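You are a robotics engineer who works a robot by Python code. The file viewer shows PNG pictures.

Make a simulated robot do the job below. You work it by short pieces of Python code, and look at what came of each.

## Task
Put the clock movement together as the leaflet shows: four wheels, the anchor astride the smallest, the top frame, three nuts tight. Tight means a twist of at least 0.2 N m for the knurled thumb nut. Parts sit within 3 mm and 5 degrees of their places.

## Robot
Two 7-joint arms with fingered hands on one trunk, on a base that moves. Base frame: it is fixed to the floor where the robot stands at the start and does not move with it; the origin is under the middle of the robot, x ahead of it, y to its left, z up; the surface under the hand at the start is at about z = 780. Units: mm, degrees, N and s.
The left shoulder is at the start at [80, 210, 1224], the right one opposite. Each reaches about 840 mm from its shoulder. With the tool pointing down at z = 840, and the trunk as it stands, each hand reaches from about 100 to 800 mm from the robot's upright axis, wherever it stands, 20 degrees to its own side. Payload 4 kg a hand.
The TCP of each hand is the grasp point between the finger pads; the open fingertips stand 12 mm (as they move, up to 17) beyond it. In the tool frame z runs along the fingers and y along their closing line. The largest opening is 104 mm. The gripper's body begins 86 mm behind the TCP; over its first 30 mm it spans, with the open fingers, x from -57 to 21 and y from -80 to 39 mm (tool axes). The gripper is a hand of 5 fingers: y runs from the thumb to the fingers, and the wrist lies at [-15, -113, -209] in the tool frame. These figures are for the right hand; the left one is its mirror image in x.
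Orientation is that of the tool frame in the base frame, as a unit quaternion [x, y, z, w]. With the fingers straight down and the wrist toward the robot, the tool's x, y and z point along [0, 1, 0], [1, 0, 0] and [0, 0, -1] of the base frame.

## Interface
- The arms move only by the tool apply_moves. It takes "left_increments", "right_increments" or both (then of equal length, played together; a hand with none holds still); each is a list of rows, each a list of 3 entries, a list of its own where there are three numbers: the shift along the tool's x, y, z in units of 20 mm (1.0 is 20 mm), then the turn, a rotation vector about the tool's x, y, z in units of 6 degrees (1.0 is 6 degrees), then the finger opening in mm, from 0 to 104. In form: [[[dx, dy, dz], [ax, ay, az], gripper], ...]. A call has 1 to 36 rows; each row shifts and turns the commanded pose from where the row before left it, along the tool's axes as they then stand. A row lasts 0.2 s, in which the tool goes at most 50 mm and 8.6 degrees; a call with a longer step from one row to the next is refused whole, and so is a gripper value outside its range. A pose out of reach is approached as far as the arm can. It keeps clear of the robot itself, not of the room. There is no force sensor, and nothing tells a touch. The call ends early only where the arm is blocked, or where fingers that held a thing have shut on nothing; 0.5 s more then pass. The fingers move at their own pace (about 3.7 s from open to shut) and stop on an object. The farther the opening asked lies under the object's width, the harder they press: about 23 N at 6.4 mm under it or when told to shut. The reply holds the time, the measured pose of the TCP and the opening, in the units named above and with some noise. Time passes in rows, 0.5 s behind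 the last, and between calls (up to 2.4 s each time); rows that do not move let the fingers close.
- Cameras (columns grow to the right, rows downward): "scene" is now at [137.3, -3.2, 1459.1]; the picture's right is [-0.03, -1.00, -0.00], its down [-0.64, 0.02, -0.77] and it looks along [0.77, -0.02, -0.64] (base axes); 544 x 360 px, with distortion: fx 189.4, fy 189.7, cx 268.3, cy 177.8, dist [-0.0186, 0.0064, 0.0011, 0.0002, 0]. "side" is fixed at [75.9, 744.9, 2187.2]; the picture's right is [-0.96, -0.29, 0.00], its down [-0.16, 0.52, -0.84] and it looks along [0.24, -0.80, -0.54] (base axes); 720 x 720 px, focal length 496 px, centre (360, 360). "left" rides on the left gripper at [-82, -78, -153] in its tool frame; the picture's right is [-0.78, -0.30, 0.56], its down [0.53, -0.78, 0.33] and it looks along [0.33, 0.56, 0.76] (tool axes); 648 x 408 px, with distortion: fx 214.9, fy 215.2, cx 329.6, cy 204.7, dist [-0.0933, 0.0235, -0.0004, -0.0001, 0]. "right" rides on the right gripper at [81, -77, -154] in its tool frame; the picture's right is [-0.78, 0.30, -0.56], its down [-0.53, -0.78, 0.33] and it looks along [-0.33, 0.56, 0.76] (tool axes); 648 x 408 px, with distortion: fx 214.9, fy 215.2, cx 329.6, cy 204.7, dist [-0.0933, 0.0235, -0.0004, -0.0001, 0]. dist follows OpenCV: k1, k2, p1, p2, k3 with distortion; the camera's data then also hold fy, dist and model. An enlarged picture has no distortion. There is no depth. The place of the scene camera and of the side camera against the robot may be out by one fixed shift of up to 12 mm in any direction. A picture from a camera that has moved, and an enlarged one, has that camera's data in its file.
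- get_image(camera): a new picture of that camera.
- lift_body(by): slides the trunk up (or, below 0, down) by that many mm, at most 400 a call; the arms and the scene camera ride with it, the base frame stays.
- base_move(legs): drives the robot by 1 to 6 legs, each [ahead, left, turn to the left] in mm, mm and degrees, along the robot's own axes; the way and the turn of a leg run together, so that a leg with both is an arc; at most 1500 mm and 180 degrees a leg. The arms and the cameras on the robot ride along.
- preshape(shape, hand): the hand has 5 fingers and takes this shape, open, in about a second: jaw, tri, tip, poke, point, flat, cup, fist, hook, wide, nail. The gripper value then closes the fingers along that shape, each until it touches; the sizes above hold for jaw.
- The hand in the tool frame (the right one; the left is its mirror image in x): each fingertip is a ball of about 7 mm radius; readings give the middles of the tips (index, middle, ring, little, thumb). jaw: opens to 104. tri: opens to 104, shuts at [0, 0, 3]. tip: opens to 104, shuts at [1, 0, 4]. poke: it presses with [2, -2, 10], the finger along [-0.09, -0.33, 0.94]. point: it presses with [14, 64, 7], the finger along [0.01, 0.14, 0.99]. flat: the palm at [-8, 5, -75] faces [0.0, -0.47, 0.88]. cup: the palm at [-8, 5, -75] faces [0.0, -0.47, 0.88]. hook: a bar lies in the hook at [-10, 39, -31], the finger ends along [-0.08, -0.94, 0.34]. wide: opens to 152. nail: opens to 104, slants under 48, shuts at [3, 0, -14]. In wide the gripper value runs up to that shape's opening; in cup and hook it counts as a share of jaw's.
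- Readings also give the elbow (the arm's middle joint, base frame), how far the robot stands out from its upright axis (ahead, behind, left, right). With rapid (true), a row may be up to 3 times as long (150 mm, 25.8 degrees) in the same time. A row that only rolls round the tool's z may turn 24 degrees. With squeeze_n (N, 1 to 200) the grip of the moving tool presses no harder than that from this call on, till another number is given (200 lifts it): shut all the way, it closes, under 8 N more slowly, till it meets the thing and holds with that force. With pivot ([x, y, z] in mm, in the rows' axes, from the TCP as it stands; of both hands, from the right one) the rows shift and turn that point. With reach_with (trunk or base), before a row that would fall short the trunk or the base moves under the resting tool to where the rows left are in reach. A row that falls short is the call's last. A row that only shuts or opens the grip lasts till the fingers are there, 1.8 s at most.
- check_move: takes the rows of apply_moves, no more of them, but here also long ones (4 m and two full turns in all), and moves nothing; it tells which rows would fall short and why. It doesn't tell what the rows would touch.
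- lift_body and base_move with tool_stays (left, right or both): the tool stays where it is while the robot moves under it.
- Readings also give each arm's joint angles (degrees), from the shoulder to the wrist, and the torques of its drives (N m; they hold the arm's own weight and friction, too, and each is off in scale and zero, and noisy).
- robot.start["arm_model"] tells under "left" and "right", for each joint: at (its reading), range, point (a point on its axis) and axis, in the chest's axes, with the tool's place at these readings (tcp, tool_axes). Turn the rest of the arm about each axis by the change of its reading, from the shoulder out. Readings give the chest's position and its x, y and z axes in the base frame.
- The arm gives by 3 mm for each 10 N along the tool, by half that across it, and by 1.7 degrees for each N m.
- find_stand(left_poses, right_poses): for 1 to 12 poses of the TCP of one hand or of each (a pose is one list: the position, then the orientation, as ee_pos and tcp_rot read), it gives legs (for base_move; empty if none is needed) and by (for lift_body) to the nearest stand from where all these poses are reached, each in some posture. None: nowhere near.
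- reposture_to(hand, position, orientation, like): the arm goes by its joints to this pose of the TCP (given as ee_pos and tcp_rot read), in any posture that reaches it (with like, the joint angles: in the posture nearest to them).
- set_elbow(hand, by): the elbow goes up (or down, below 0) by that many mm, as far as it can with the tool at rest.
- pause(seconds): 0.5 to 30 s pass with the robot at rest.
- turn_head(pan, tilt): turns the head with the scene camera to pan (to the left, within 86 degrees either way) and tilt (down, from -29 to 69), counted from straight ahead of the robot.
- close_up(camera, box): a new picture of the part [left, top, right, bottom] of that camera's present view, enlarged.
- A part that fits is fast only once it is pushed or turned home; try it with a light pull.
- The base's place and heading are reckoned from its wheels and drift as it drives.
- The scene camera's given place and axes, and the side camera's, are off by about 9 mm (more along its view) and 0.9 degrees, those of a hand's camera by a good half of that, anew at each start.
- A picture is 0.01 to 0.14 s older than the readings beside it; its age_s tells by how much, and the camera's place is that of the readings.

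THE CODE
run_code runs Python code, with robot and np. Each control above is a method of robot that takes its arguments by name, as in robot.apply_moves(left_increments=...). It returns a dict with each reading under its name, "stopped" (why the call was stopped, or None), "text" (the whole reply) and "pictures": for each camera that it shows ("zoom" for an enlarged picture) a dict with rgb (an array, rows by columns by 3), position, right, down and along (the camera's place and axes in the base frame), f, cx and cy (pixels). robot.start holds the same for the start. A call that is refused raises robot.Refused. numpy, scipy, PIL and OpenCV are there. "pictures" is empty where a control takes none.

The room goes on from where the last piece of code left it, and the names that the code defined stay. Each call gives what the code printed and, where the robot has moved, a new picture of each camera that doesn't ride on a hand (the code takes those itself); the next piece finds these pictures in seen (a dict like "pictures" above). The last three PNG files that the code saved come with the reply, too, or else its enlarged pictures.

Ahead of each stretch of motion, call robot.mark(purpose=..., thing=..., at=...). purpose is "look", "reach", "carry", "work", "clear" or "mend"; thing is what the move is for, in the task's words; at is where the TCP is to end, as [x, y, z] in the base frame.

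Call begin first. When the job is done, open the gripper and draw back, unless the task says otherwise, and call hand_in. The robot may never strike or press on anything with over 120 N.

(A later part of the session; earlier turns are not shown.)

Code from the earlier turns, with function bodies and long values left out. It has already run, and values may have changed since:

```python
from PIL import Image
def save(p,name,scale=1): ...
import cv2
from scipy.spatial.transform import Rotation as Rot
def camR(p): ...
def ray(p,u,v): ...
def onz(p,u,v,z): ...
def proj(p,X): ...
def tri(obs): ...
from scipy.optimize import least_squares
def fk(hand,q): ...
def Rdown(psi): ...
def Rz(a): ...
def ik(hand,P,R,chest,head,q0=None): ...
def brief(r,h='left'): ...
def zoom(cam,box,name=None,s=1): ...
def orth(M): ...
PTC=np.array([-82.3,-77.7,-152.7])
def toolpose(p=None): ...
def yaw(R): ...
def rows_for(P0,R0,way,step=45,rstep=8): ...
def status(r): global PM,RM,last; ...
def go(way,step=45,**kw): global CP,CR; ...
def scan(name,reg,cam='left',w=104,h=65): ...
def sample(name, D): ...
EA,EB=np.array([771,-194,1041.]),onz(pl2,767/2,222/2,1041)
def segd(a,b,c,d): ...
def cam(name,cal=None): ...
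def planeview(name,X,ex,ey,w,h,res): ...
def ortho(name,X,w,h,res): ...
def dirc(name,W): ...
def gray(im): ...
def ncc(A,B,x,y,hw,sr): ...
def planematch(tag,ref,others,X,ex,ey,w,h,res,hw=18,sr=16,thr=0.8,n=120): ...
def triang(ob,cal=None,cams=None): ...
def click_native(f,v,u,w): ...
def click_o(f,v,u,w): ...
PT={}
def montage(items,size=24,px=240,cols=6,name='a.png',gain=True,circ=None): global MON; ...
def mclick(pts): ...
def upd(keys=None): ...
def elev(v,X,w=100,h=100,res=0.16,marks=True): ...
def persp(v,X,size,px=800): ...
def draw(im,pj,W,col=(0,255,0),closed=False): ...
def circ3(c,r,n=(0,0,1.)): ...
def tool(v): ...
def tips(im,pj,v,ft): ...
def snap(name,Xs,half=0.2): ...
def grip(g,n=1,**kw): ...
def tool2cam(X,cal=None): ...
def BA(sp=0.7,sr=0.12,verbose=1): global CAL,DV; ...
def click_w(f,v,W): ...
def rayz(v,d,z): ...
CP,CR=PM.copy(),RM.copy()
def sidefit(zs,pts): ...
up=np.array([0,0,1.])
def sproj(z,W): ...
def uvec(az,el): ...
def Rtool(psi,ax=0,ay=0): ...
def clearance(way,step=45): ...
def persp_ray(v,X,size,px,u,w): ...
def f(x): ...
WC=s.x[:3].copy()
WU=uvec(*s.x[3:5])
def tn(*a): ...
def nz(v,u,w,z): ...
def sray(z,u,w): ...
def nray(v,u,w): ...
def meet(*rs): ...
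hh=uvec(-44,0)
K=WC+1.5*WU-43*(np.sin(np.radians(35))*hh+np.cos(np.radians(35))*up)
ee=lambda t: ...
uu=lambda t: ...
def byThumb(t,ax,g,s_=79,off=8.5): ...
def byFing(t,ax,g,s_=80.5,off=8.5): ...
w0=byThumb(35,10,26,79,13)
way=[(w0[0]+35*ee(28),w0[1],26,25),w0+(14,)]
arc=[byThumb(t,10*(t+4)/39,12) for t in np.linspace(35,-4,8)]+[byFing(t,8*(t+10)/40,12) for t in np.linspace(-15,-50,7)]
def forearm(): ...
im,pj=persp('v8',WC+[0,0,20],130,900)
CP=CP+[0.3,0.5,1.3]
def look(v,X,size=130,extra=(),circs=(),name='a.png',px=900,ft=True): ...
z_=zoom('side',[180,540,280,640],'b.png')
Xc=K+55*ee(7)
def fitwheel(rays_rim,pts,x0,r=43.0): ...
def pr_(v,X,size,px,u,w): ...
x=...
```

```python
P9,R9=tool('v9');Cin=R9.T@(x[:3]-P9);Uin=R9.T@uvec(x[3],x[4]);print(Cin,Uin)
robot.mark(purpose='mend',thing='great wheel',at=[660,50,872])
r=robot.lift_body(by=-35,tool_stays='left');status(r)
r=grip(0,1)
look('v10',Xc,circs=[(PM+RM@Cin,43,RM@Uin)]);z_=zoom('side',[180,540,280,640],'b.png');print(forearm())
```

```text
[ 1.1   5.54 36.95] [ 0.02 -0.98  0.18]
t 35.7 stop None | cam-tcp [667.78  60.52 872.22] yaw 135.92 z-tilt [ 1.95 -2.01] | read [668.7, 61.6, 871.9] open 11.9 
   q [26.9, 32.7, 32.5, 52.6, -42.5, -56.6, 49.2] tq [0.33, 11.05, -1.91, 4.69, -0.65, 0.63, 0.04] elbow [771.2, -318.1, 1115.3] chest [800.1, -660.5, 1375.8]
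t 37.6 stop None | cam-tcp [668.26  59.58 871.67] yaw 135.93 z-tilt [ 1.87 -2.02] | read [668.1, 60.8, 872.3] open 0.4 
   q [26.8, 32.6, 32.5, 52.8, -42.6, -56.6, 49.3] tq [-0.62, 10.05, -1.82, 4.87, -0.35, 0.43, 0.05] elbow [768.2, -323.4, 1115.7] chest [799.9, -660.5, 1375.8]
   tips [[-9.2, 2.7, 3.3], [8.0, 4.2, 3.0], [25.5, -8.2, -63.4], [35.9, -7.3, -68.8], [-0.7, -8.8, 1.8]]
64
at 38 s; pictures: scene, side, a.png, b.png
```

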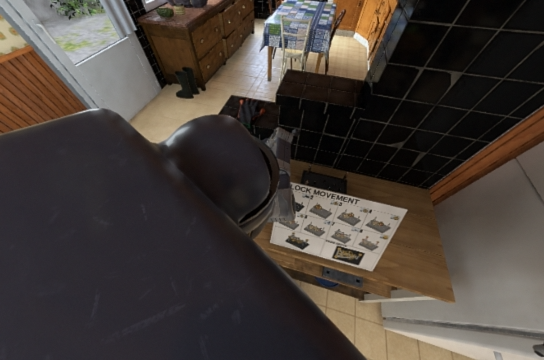

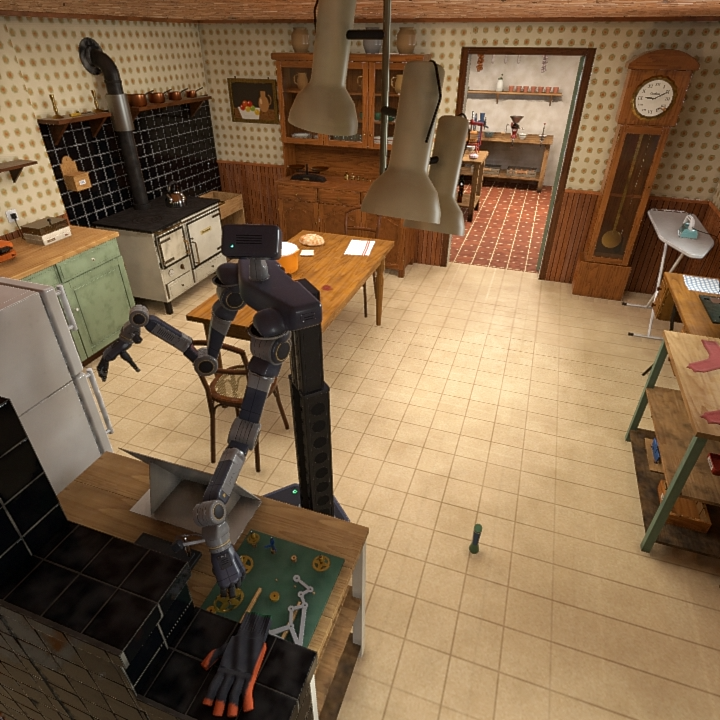

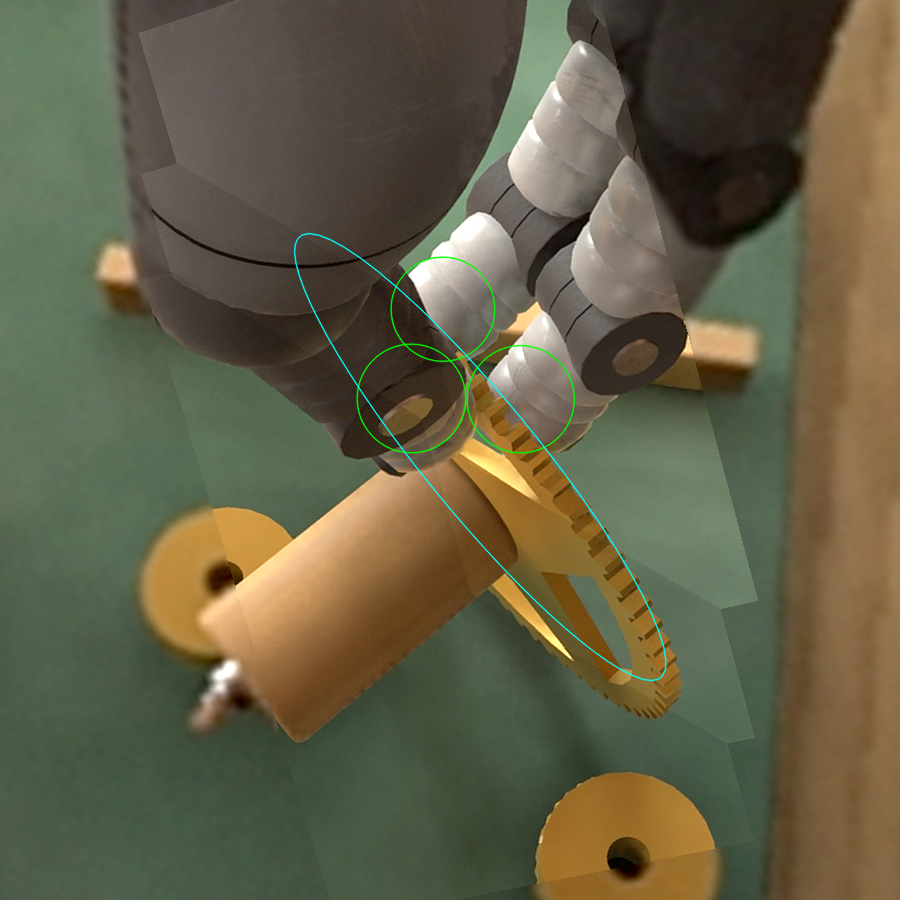

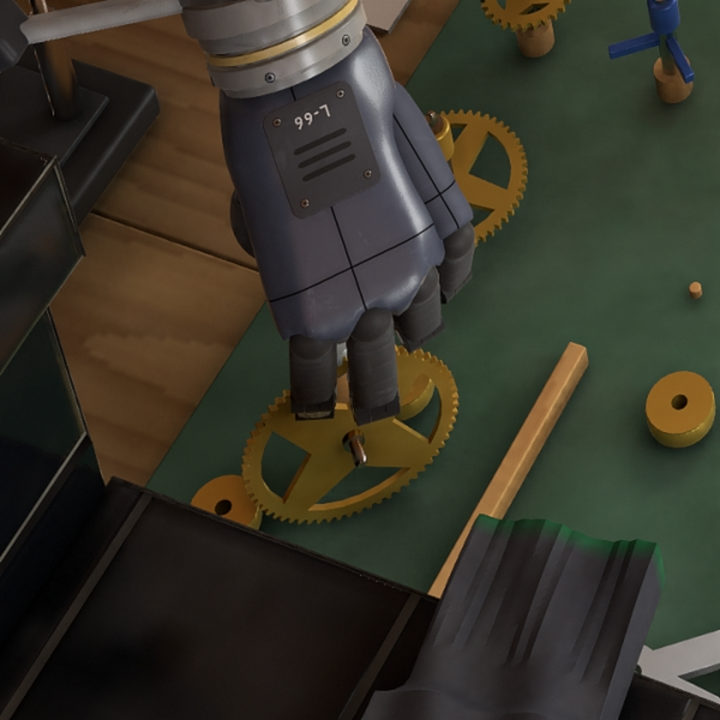

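```python
x=fitwheel([pr_('v10',Xc,130,900,*q) for q in [(490,395),(560,475),(620,560),(665,645),(668,712),(500,598),(590,686)]]+[sray(z_,*q) for q in [(244,475),(257,425),(293,522),(355,515),(412,478),(458,402),(422,349)]],
   [(pr_('v10',Xc,130,900,194,725),53),(sray(z_,362,464),-15.4)],[665,63,835,-44,-8])
P9,R9=tool('v10');Cin=R9.T@(x[:3]-P9);Uin=R9.T@uvec(x[3],x[4]);print(Cin,Uin)
def bottom(P,R):
    C=P+R@Cin;u=R@Uin;e=up-u*u[2];e/=np.linalg.norm(e);return C-43*e,np.degrees(np.arctan2(u[1],u[0])),-np.degrees(np.arcsin(u[2]))
print(bottom(P9,R9))
Rn=Rtool(152,28);b,az,th=bottom(np.zeros(3),Rn);Pn=np.array([678,44,792.8])-b;print(Pn,az,th)
way=[(CP+[0,0,4],CR,0),(Pn+[0,0,4],Rn,0,6),(Pn,Rn,0)]
print(clearance(way))
```

```text
[669.27  61.68 833.62 -44.19  -5.6 ] [ 0.22  0.41  0.35  0.37  1.03  0.46  0.85  0.82  0.7   0.4   0.91  0.35  0.62  0.68  0.27  0.49 -0.19  0.41  0.42 -0.04]
[-2.32  2.56 37.97] [ 0.   -0.99  0.15]
(array([666.26,  64.61, 790.83]), np.float64(-44.18765445377768), np.float64(5.6049622916453945))
[650.41  56.07 868.02] -28.09845747385022 -19.64872391420251
6 rows; min forearm 75 min cam 264 max ik err 0 min elbow angle 29
[(75, 264, 0, 53), (90, 281, 0, 49), (105, 298, 0, 44), (122, 316, 0, 38), (141, 335, 0, 30), (141, 335, 0, 29)]
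at 38 s; pictures: none, as the robot has not moved
```

```python
PSI=155
Rn=Rtool(PSI,22);b,az,th=bottom(np.zeros(3),Rn);K=np.array([680,42,792.0]);Pn=K-b;print(Pn,az,th);hh=uvec(az,0)
def byFing(t,ax,g,s_=80.5,off=8.5):
    R=Rtool(PSI,ax);return (K+s_*ee(t)-off*uu(t)-R@[0,(g+13)/2,3.5],R,g)
way=[(CP+[0,0,3],CR,0),((CP+Pn)/2+[0,0,4],Rtool(145.5,12.4),0,4),(Pn+[0,0,3],Rn,0,4),(Pn,Rn,0)]
arc=[byFing(t,22,13) for t in np.linspace(-22,-62,9)]
o=clearance(way+arc);print(o,[a[0] for a in arc])
robot.mark(purpose='mend',thing='great wheel',at=Pn.tolist())
r=go(way)
Xc=K+55*ee(th);look('v11',Xc,circs=[(PM+RM@Cin,43,RM@Uin)]);z_=zoom('side',[180,540,280,640],'b.png');print(forearm(),last['left_fingertips'])
```

```text
[659.09  49.21 869.95] -25.095419045954305 -13.648732483902029
15 rows; min forearm 75 min cam 264 max ik err 0 min elbow angle 12
[(75, 264, 0, 52), (85, 278, 0, 50), (96, 293, 0, 46), (106, 305, 0, 43), (117, 317, 0, 40), (117, 317, 0, 39), (121, 323, 0, 37), (124, 326, 0, 35), (127, 330, 0, 33), (131, 333, 0, 30), (134, 337, 0, 27), (138, 340, 0, 24), (141, 343, 0, 21), (146, 346, 0, 17), (151, 348, 0, 12)] [array([655.29,  53.59, 871.57]), array([649.78,  56.17, 867.98]), array([644.58,  58.61, 863.88]), array([639.72,  60.89, 859.29]), array([635.24,  62.98, 854.25]), array([631.17,  64.89, 848.8 ]), array([627.55,  66.58, 842.98]), array([624.4 ,  68.06, 836.83]), array([621.75,  69.3 , 830.4 ])]
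t 39.0 stop None | cam-tcp [658.79  49.11 869.2 ] yaw 154.91 z-tilt [19.49 -9.31] | read [659.4, 50.7, 869.2] open 0.8 
   q [36.0, 44.3, 39.3, 40.2, -39.0, -69.4, 54.0] tq [-0.38, 12.98, -2.2, 4.62, -0.3, 0.25, 0.02] elbow [755.1, -259.8, 1145.8] chest [798.9, -658.8, 1376.7]
   cmd [659.09  49.21 869.95] err [-0.3  -0.1  -0.75]
105 [[-9.7, 5.1, 2.5], [8.0, 4.2, 3.0], [25.5, -4.0, -66.2], [36.3, -6.0, -69.8], [-0.7, -8.8, 1.8]]
at 39 s; pictures: scene, side, a.png, b.png
```

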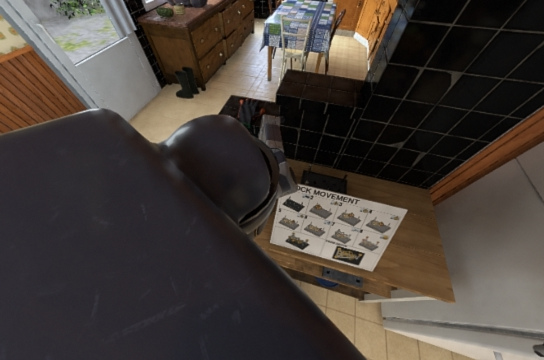

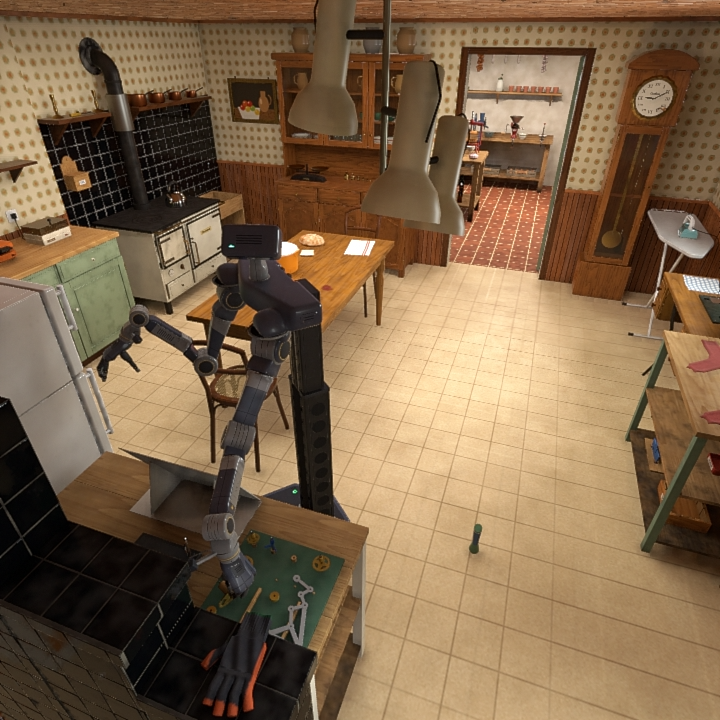

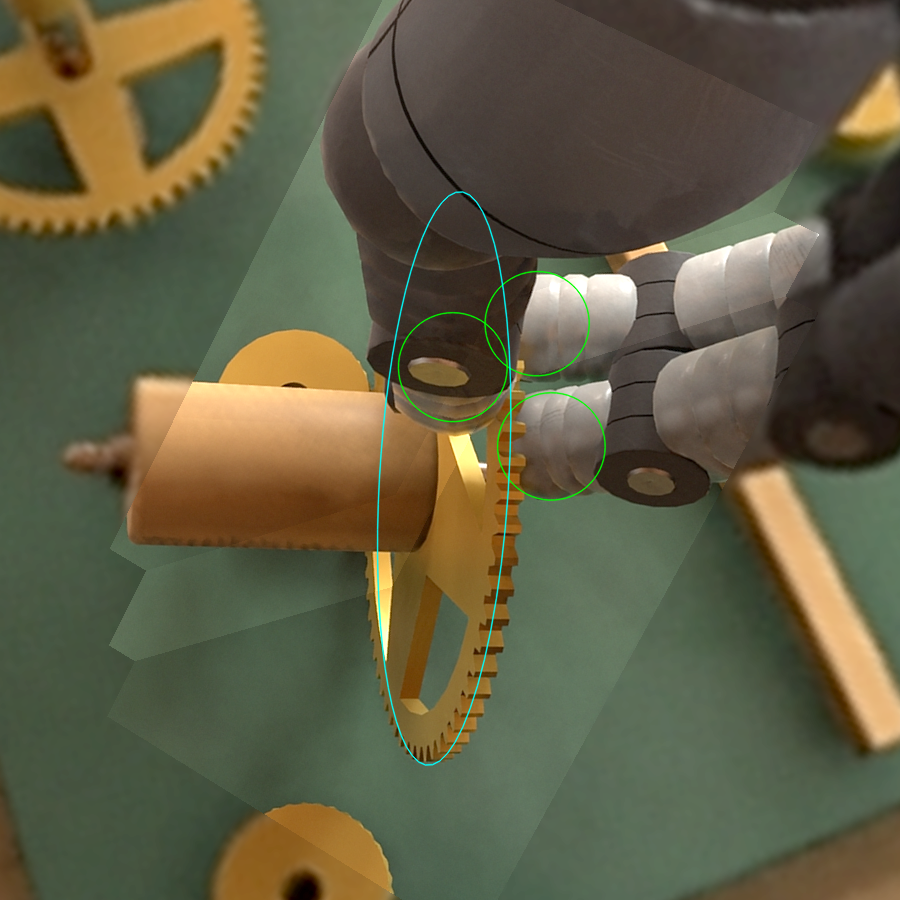

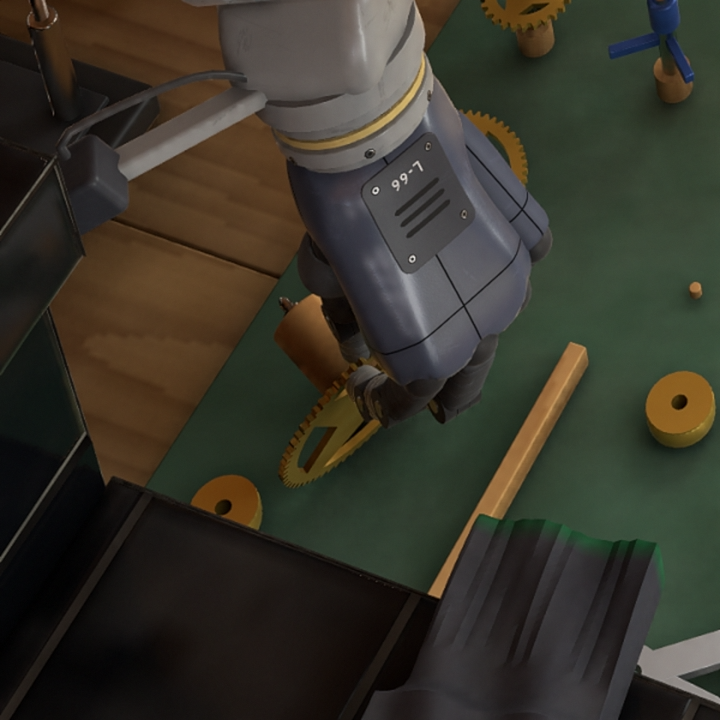

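```python
arc=[byFing(t,22-8*(-t-22)/33,13) for t in np.linspace(-22,-55,8)]
print([ (a[0]+a[1]@PTC).round() for a in arc])
robot.mark(purpose='mend',thing='great wheel',at=arc[-1][0].tolist())
r=go([(CP,CR,13)]+arc)
Xc=K+55*ee(-55);look('v12',Xc,circs=[(K+43*ee(-55),43,uu(-55))]);z_=zoom('side',[180,540,280,640],'b.png');print(forearm(),last['left_fingertips'])
```

```text
[array([ 704.,  122., 1042.]), array([ 702.,  123., 1038.]), array([ 700.,  124., 1034.]), array([ 698.,  124., 1029.]), array([ 697.,  125., 1024.]), array([ 697.,  125., 1018.]), array([ 696.,  125., 1011.]), array([ 696.,  125., 1005.])]
t 41.9 stop None | cam-tcp [625.18  66.33 836.86] yaw 155.10 z-tilt [12.59 -6.19] | read [627.7, 68.7, 836.9] open 13.8 
   q [41.7, 46.2, 34.1, 27.2, -47.2, -57.9, 63.4] tq [-0.37, 13.04, -1.67, 4.41, -0.41, 0.27, 0.01] elbow [737.2, -250.8, 1156.1] chest [798.9, -659.0, 1376.7]
   cmd [626.53  67.06 837.75] err [-1.35 -0.74 -0.89]
108 [[-8.7, 13.0, 4.3], [9.7, 13.9, 3.8], [24.6, -7.3, -55.5], [36.6, -8.6, -61.7], [0.5, -14.9, 3.6]]
at 42 s; pictures: scene, side, a.png, b.png
```

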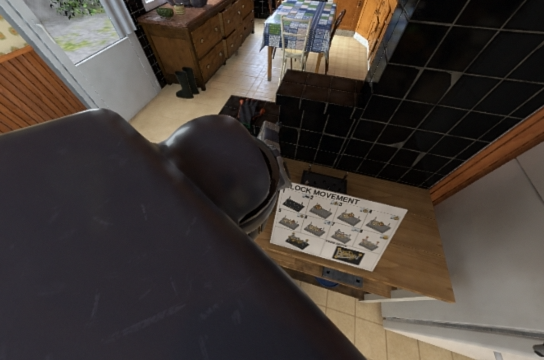

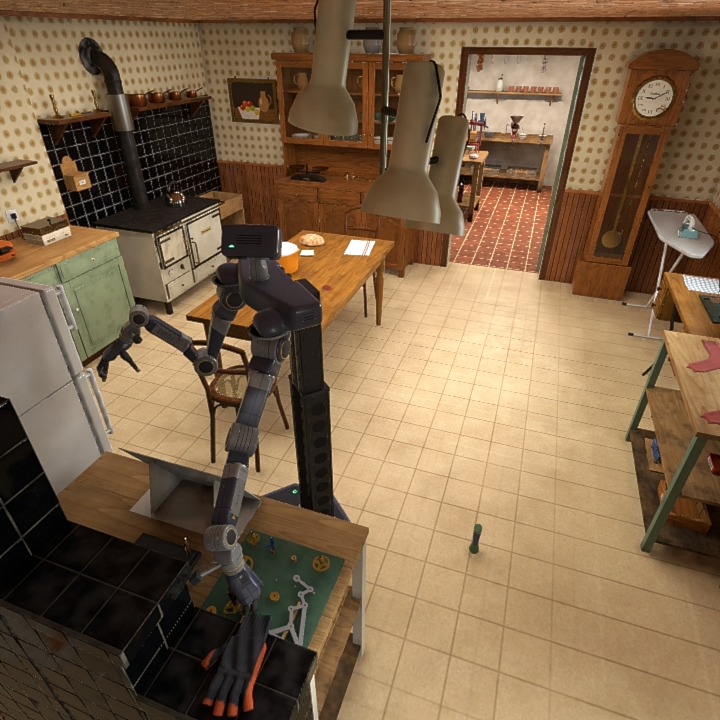

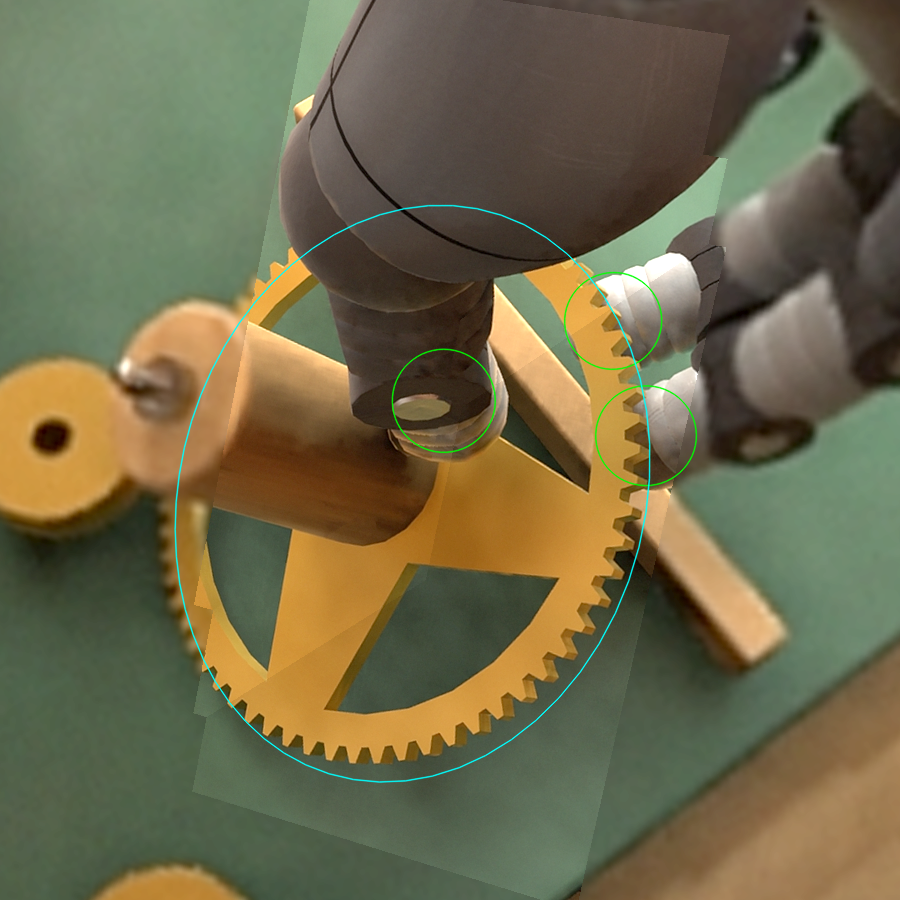

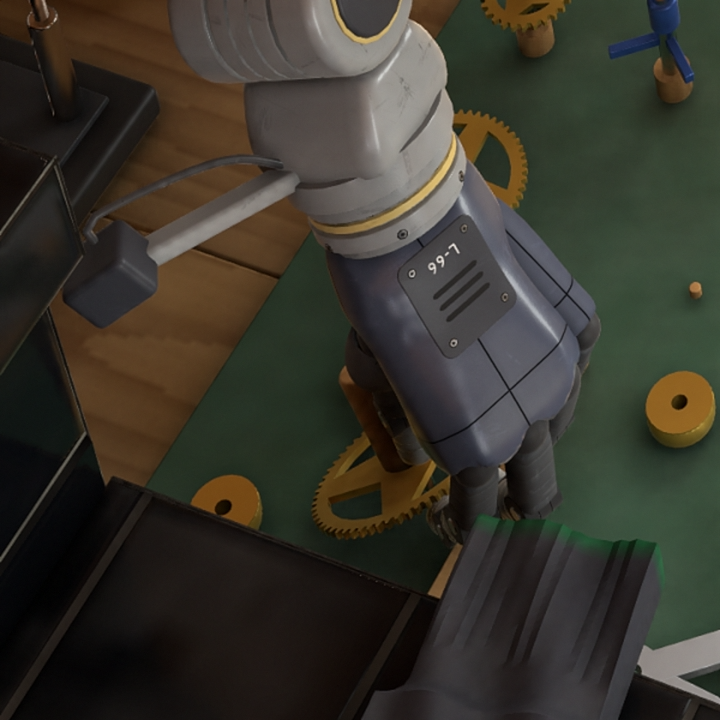

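```python
P1=CP-10*hh+[0,0,-3];P2=CP-24*hh+[0,-2,-1]
robot.mark(purpose='mend',thing='great wheel',at=(P2+[0,-8,48]).tolist())
r=go([(P1,Rtool(153,12),13,2.5),(P2,Rtool(150,9),13,3.5),(P2+[0,-8,48],Rtool(138,0),13,20)])
Xc=K+45*ee(-69);look('v13',Xc,circs=[(K+43*ee(-69),43,uu(-69))]);z_=zoom('side',[180,540,280,640],'b.png');print(forearm())
```

```text
t 45.0 stop None | cam-tcp [604.01  66.93 885.21] yaw 137.84 z-tilt [ 0.05 -0.08] | read [605.7, 69.2, 884.8] open 13.0 
   q [34.6, 33.1, 31.0, 53.2, -41.6, -53.7, 44.8] tq [0.17, 11.09, -1.71, 4.66, -0.45, 0.54, 0.01] elbow [750.0, -311.0, 1114.4] chest [799.1, -659.3, 1376.7]
   cmd [604.8   67.24 884.75] err [-0.79 -0.31  0.46]
83
at 45 s; pictures: scene, side, a.png, b.png
```

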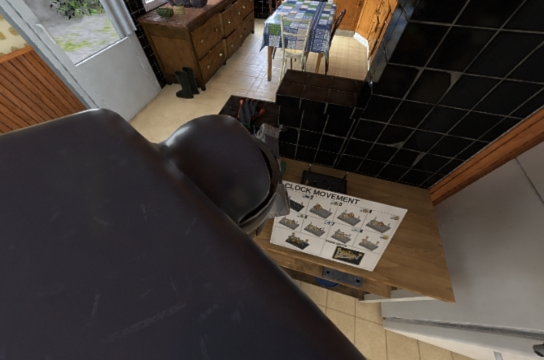

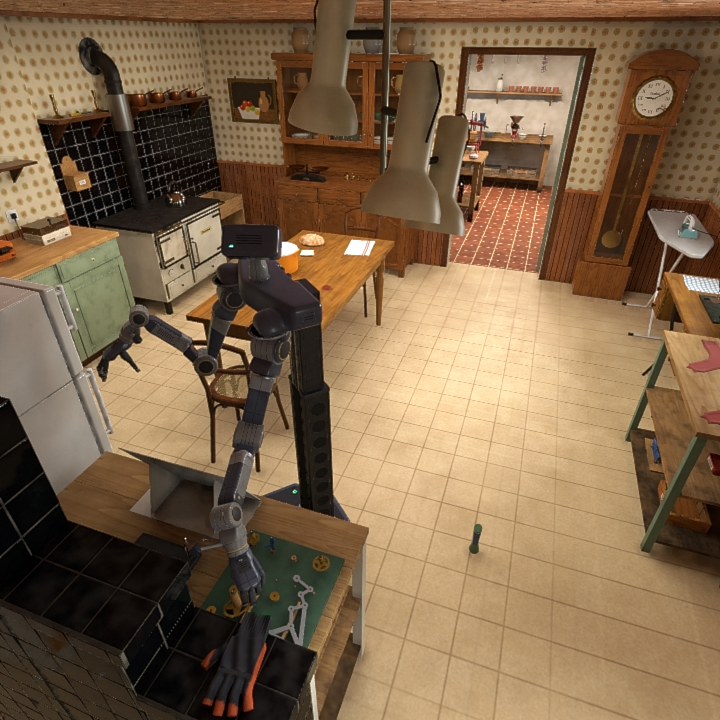

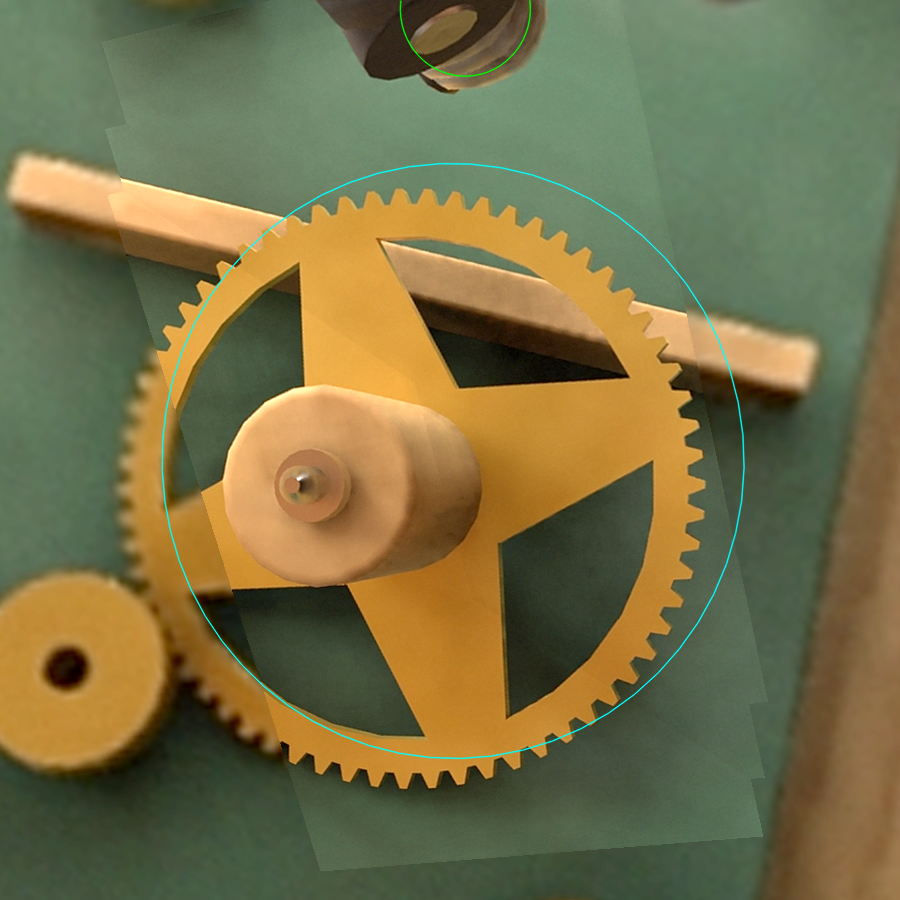

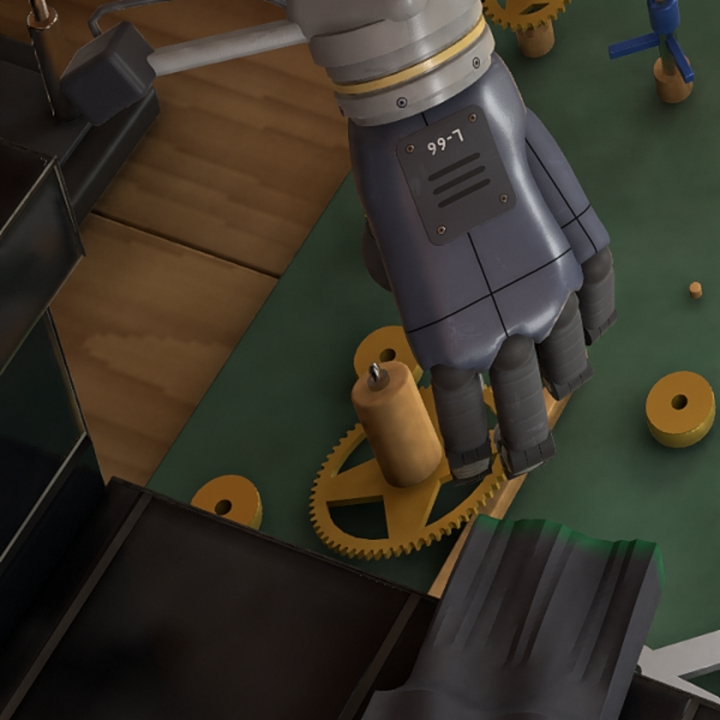

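```python
x=fitwheel([pr_('v13',Xc,130,900,*q) for q in [(400,188),(541,219),(651,320),(703,483),(660,644),(560,748),(432,788),(290,762),(140,590),(119,470),(165,327),(265,227)]]+[sray(z_,*q) for q in [(308,508),(325,546),(380,558),(440,538),(322,462)]],
   [(pr_('v13',Xc,130,900,293,487),53),(pr_('v13',Xc,130,900,310,486),46.3),(sray(z_,375,364),53)],[645,55,807,-40,70])
WC=x[:3].copy();WU=uvec(*x[3:5]);print('pivot',WC-15.4*WU)
def Ralong(u,psi):
    ax=np.cross(up,u);return Rot.from_rotvec(ax/np.linalg.norm(ax)*np.arccos(u[2])).as_matrix()@Rdown(psi)
Rg=Ralong(WU,80);G=WC+33*WU-Rg@[-0.3,1,0]
way=[(G+48*WU+[-15,5,6],Ralong(uvec(x[3],80),105),46),(G+42*WU,Rg,46),(G,Rg,46,15)]
o=clearance(way);print(o,G)
```

```text
[648.96  54.06 808.58 -28.76  71.24] [ 0.22  0.22  0.31  0.14  0.24  0.12  0.13  0.18  0.62  0.12  0.18  0.45  0.3   0.37  0.39  0.42  0.78 -0.13  0.53 -0.04 -0.1   0.33 -0.02  0.71 -0.17  0.4 ]
pivot [644.62  56.44 794.  ]
12 rows; min forearm 79 min cam 133 max ik err 0 min elbow angle 57
[(94, 254, 0, 57), (89, 233, 0, 60), (85, 213, 0, 63), (82, 193, 0, 66), (79, 175, 0, 69), (79, 163, 0, 69), (79, 152, 0, 69), (79, 142, 0, 69), (80, 133, 0, 69), (79, 140, 0, 66), (80, 149, 0, 63), (81, 158, 0, 59)] [657.79  48.02 839.82]
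at 45 s; pictures: none, as the robot has not moved
```

```python
robot.mark(purpose='mend',thing='great wheel',at=G.tolist())
r=go(way)
look('v14',G-10*WU,110,circs=[(WC,43,WU),(WC+46.3*WU,4,WU)]);z_=zoom('side',[180,540,280,640],'b.png');print(forearm())
```

```text
t 47.9 stop None | cam-tcp [657.95  47.8  840.12] yaw 79.20 z-tilt [-16.21   8.9 ] | read [657.3, 49.5, 840.7] open 45.1 
   q [38.4, 17.3, 18.5, 60.0, -6.3, -30.3, -24.0] tq [-0.23, 8.65, -1.0, 5.17, -0.05, 0.83, 0.06] elbow [726.1, -387.6, 1082.4] chest [799.1, -659.6, 1374.6]
   cmd [657.79  48.02 839.82] err [ 0.16 -0.22  0.3 ]
75
at 48 s; pictures: scene, side, a.png, b.png
```

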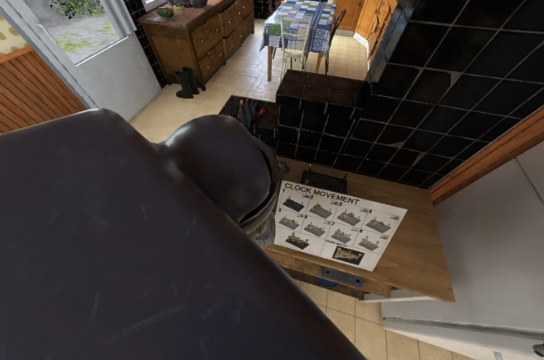

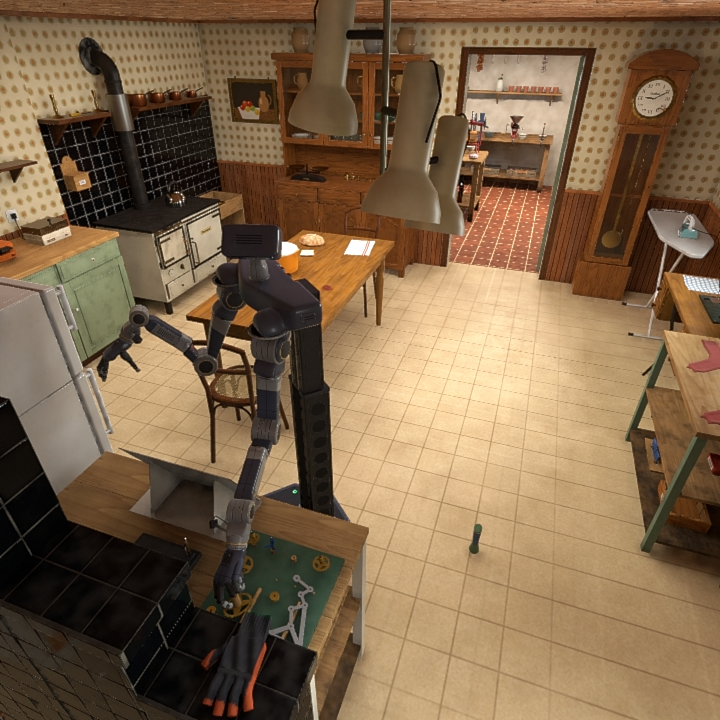

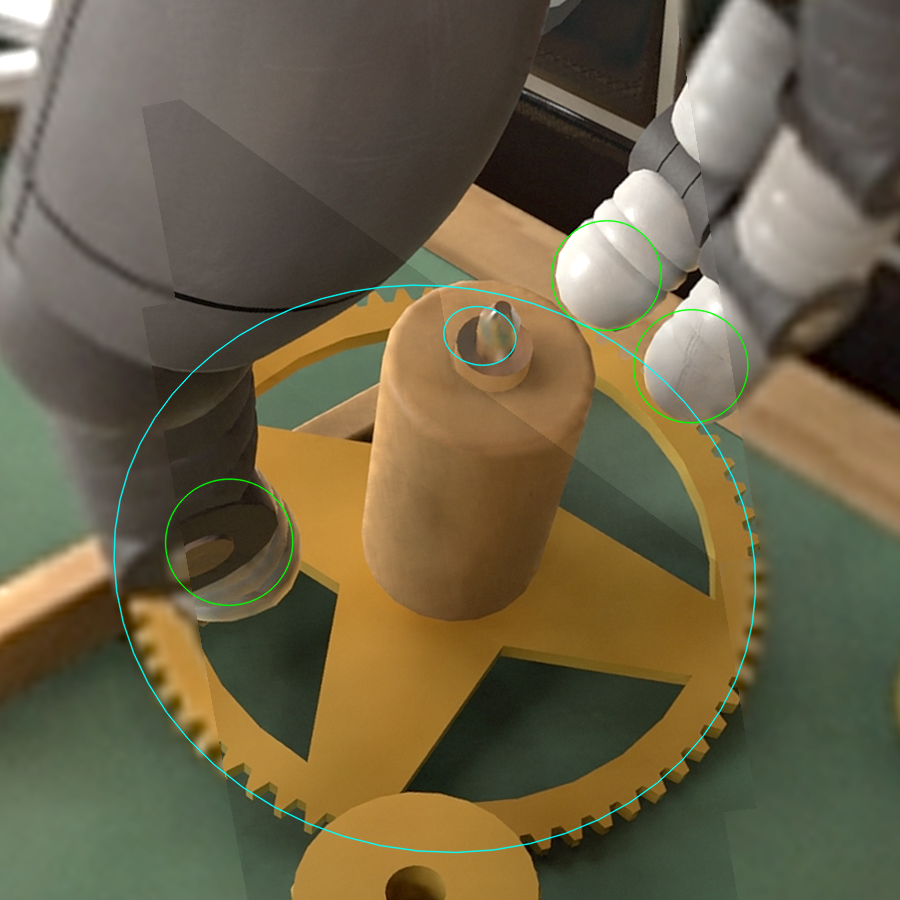

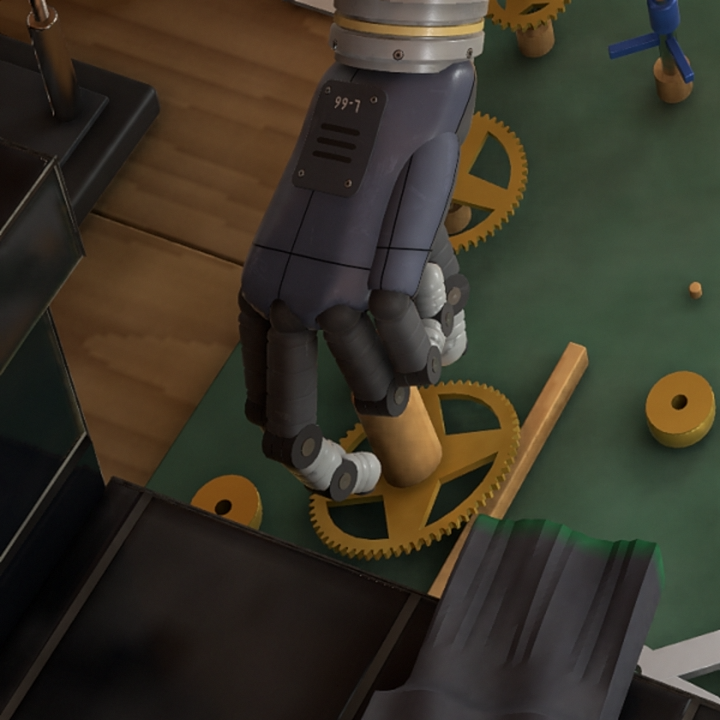

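```python
G2=CP+CR@[-1,1,1]
r=go([(G2,CR,36),(G2,CR,14)]);print(r['left_fingertips'])
look('v15',G-10*WU,110,circs=[(WC,43,WU),(WC+46.3*WU,4,WU)])
E1=np.array([646,50,847.])
robot.mark(purpose='mend',thing='great wheel',at=E1.tolist())
r=go([(CP+[0,0,4],CR,14),(E1,Rdown(45),14)]);print(r['left_fingertips'])
look('v16',E1-[0,0,10],110,name='b.png',px=1000,extra=[PT['w2'],PT['pB'],PT['pA'],PT['esc']])
```

```text
t 49.4 stop None | cam-tcp [658.56  49.   840.4 ] yaw 79.20 z-tilt [-16.29   8.81] | read [658.8, 49.4, 839.7] open 20.2 
   q [38.2, 17.5, 18.6, 59.5, -6.7, -30.1, -23.6] tq [-0.19, 8.46, -1.08, 5.34, 0.0, 0.93, 0.05] elbow [726.3, -384.3, 1085.3] chest [799.1, -659.5, 1374.6]
   cmd [658.64  49.01 838.67] err [-0.08 -0.01  1.73]
[[-8.4, 16.3, 2.5], [9.6, 15.7, 3.4], [26.0, -7.1, -60.3], [36.3, -6.4, -67.1], [-0.9, -14.5, 2.3]]
t 51.2 stop None | cam-tcp [645.7   50.71 847.3 ] yaw 44.90 z-tilt [ 0.02 -0.05] | read [645.5, 51.4, 847.7] open 18.8 
   q [61.3, 38.7, 13.1, 34.5, 30.3, -63.0, -83.1] tq [-0.45, 12.35, -0.53, 5.08, 0.98, 0.21, 0.05] elbow [667.7, -288.4, 1127.0] chest [798.4, -661.1, 1377.0]
   cmd [646.  50. 847.] err [-0.3   0.71  0.3 ]
[[-9.2, 15.4, 4.7], [9.3, 15.1, 3.1], [24.7, -5.1, -65.8], [36.8, -4.7, -70.4], [0.7, -15.0, 1.7]]
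at 51 s; pictures: scene, side, a.png, b.png
```

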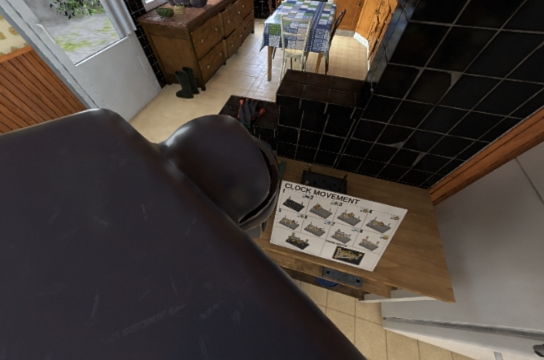

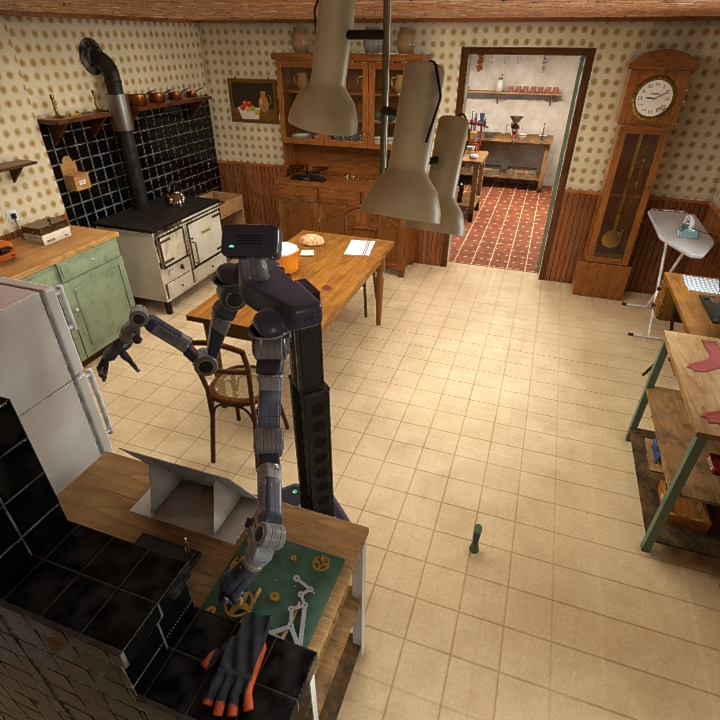

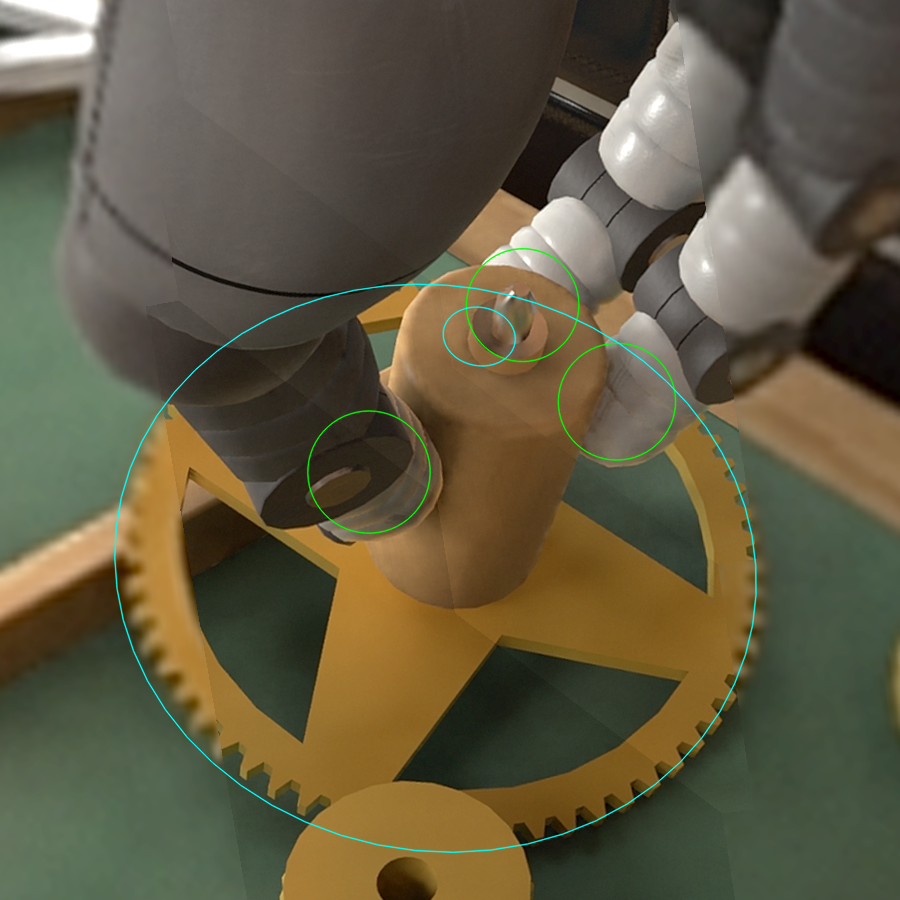

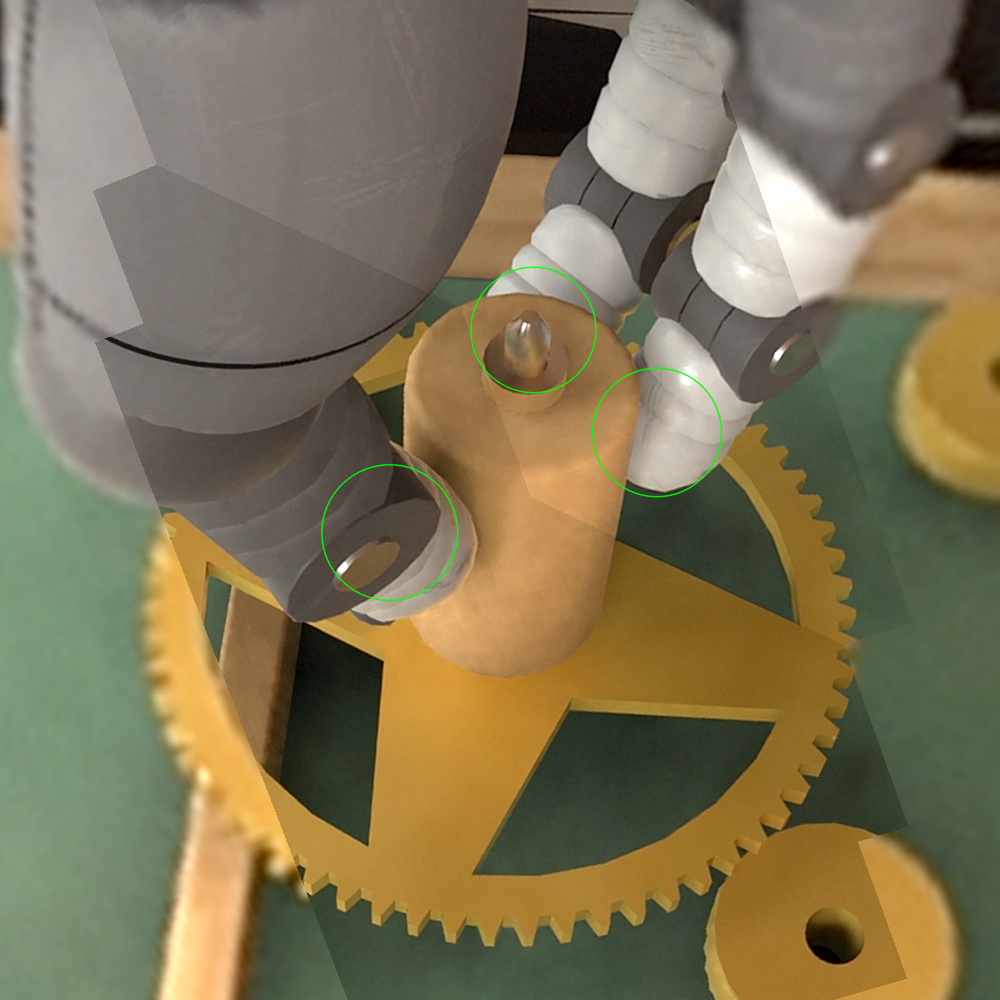

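```python
scan('v16',[300,195,420,310])
Xc=E1-[0,0,10]
# rim points: tooth tips on the top face (1.5 mm above mid-plane)
x=fitwheel([pr_('v16',Xc,110,1000,*q) for q in [(761,426),(821,496),(851,581),(850,675),(816,770),(748,851),(644,908),(562,930),(490,936),(380,916),(310,884),(200,775),(146,660),(168,516),(420,324)]],
   [(pr_('v16',Xc,110,1000,529,317),51.5),(pr_('v16',Xc,110,1000,525,363),44.8)],[646,50,814,100,86])
P,R=tool('v16');Cin=R.T@(x[:3]-P);Uin=R.T@uvec(*x[3:5]);print(Cin,Uin)
Gv=np.array([551.13,-135.56,848.])
ims=[]
for v in ('v1','v2','v3'):
    im=np.ascontiguousarray(ortho(v,np.r_[PT['sock1'][:2],814],100,100,0.16));c=im.shape[0]/2-.5;cv2.circle(im,(int(c*16),int(c*16)),int(43/.16*16),(0,255,255),1,cv2.LINE_AA,4);ims.append(im)
Image.fromarray(np.hstack(ims)).save('a.png')
im,pj=persp('v16',Xc,110,1000);u=R@Uin
for c in [(x[:3],43,u),(x[:3]+44.8*u,4,u),(x[:3],12,u)]: draw(im,pj,circ3(*c),(0,255,255))
Image.fromarray(im).save('b.png');upd(['great'])
```

```text
[646.37  51.61 813.49  29.83  86.95] [ 0.24  0.38  0.18  0.3   0.29  0.17  0.26  0.11  0.41  0.45  0.31  0.53  0.17  0.41  0.16 -0.36  0.13  0.09 -0.02  0.12  0.09]
[ 0.2   1.12 33.81] [-0.01  0.05 -1.  ]
great [ 550.96 -135.95  859.06] res [0.21 0.36 0.2 ]
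at 51 s; pictures: a.png, b.png
```

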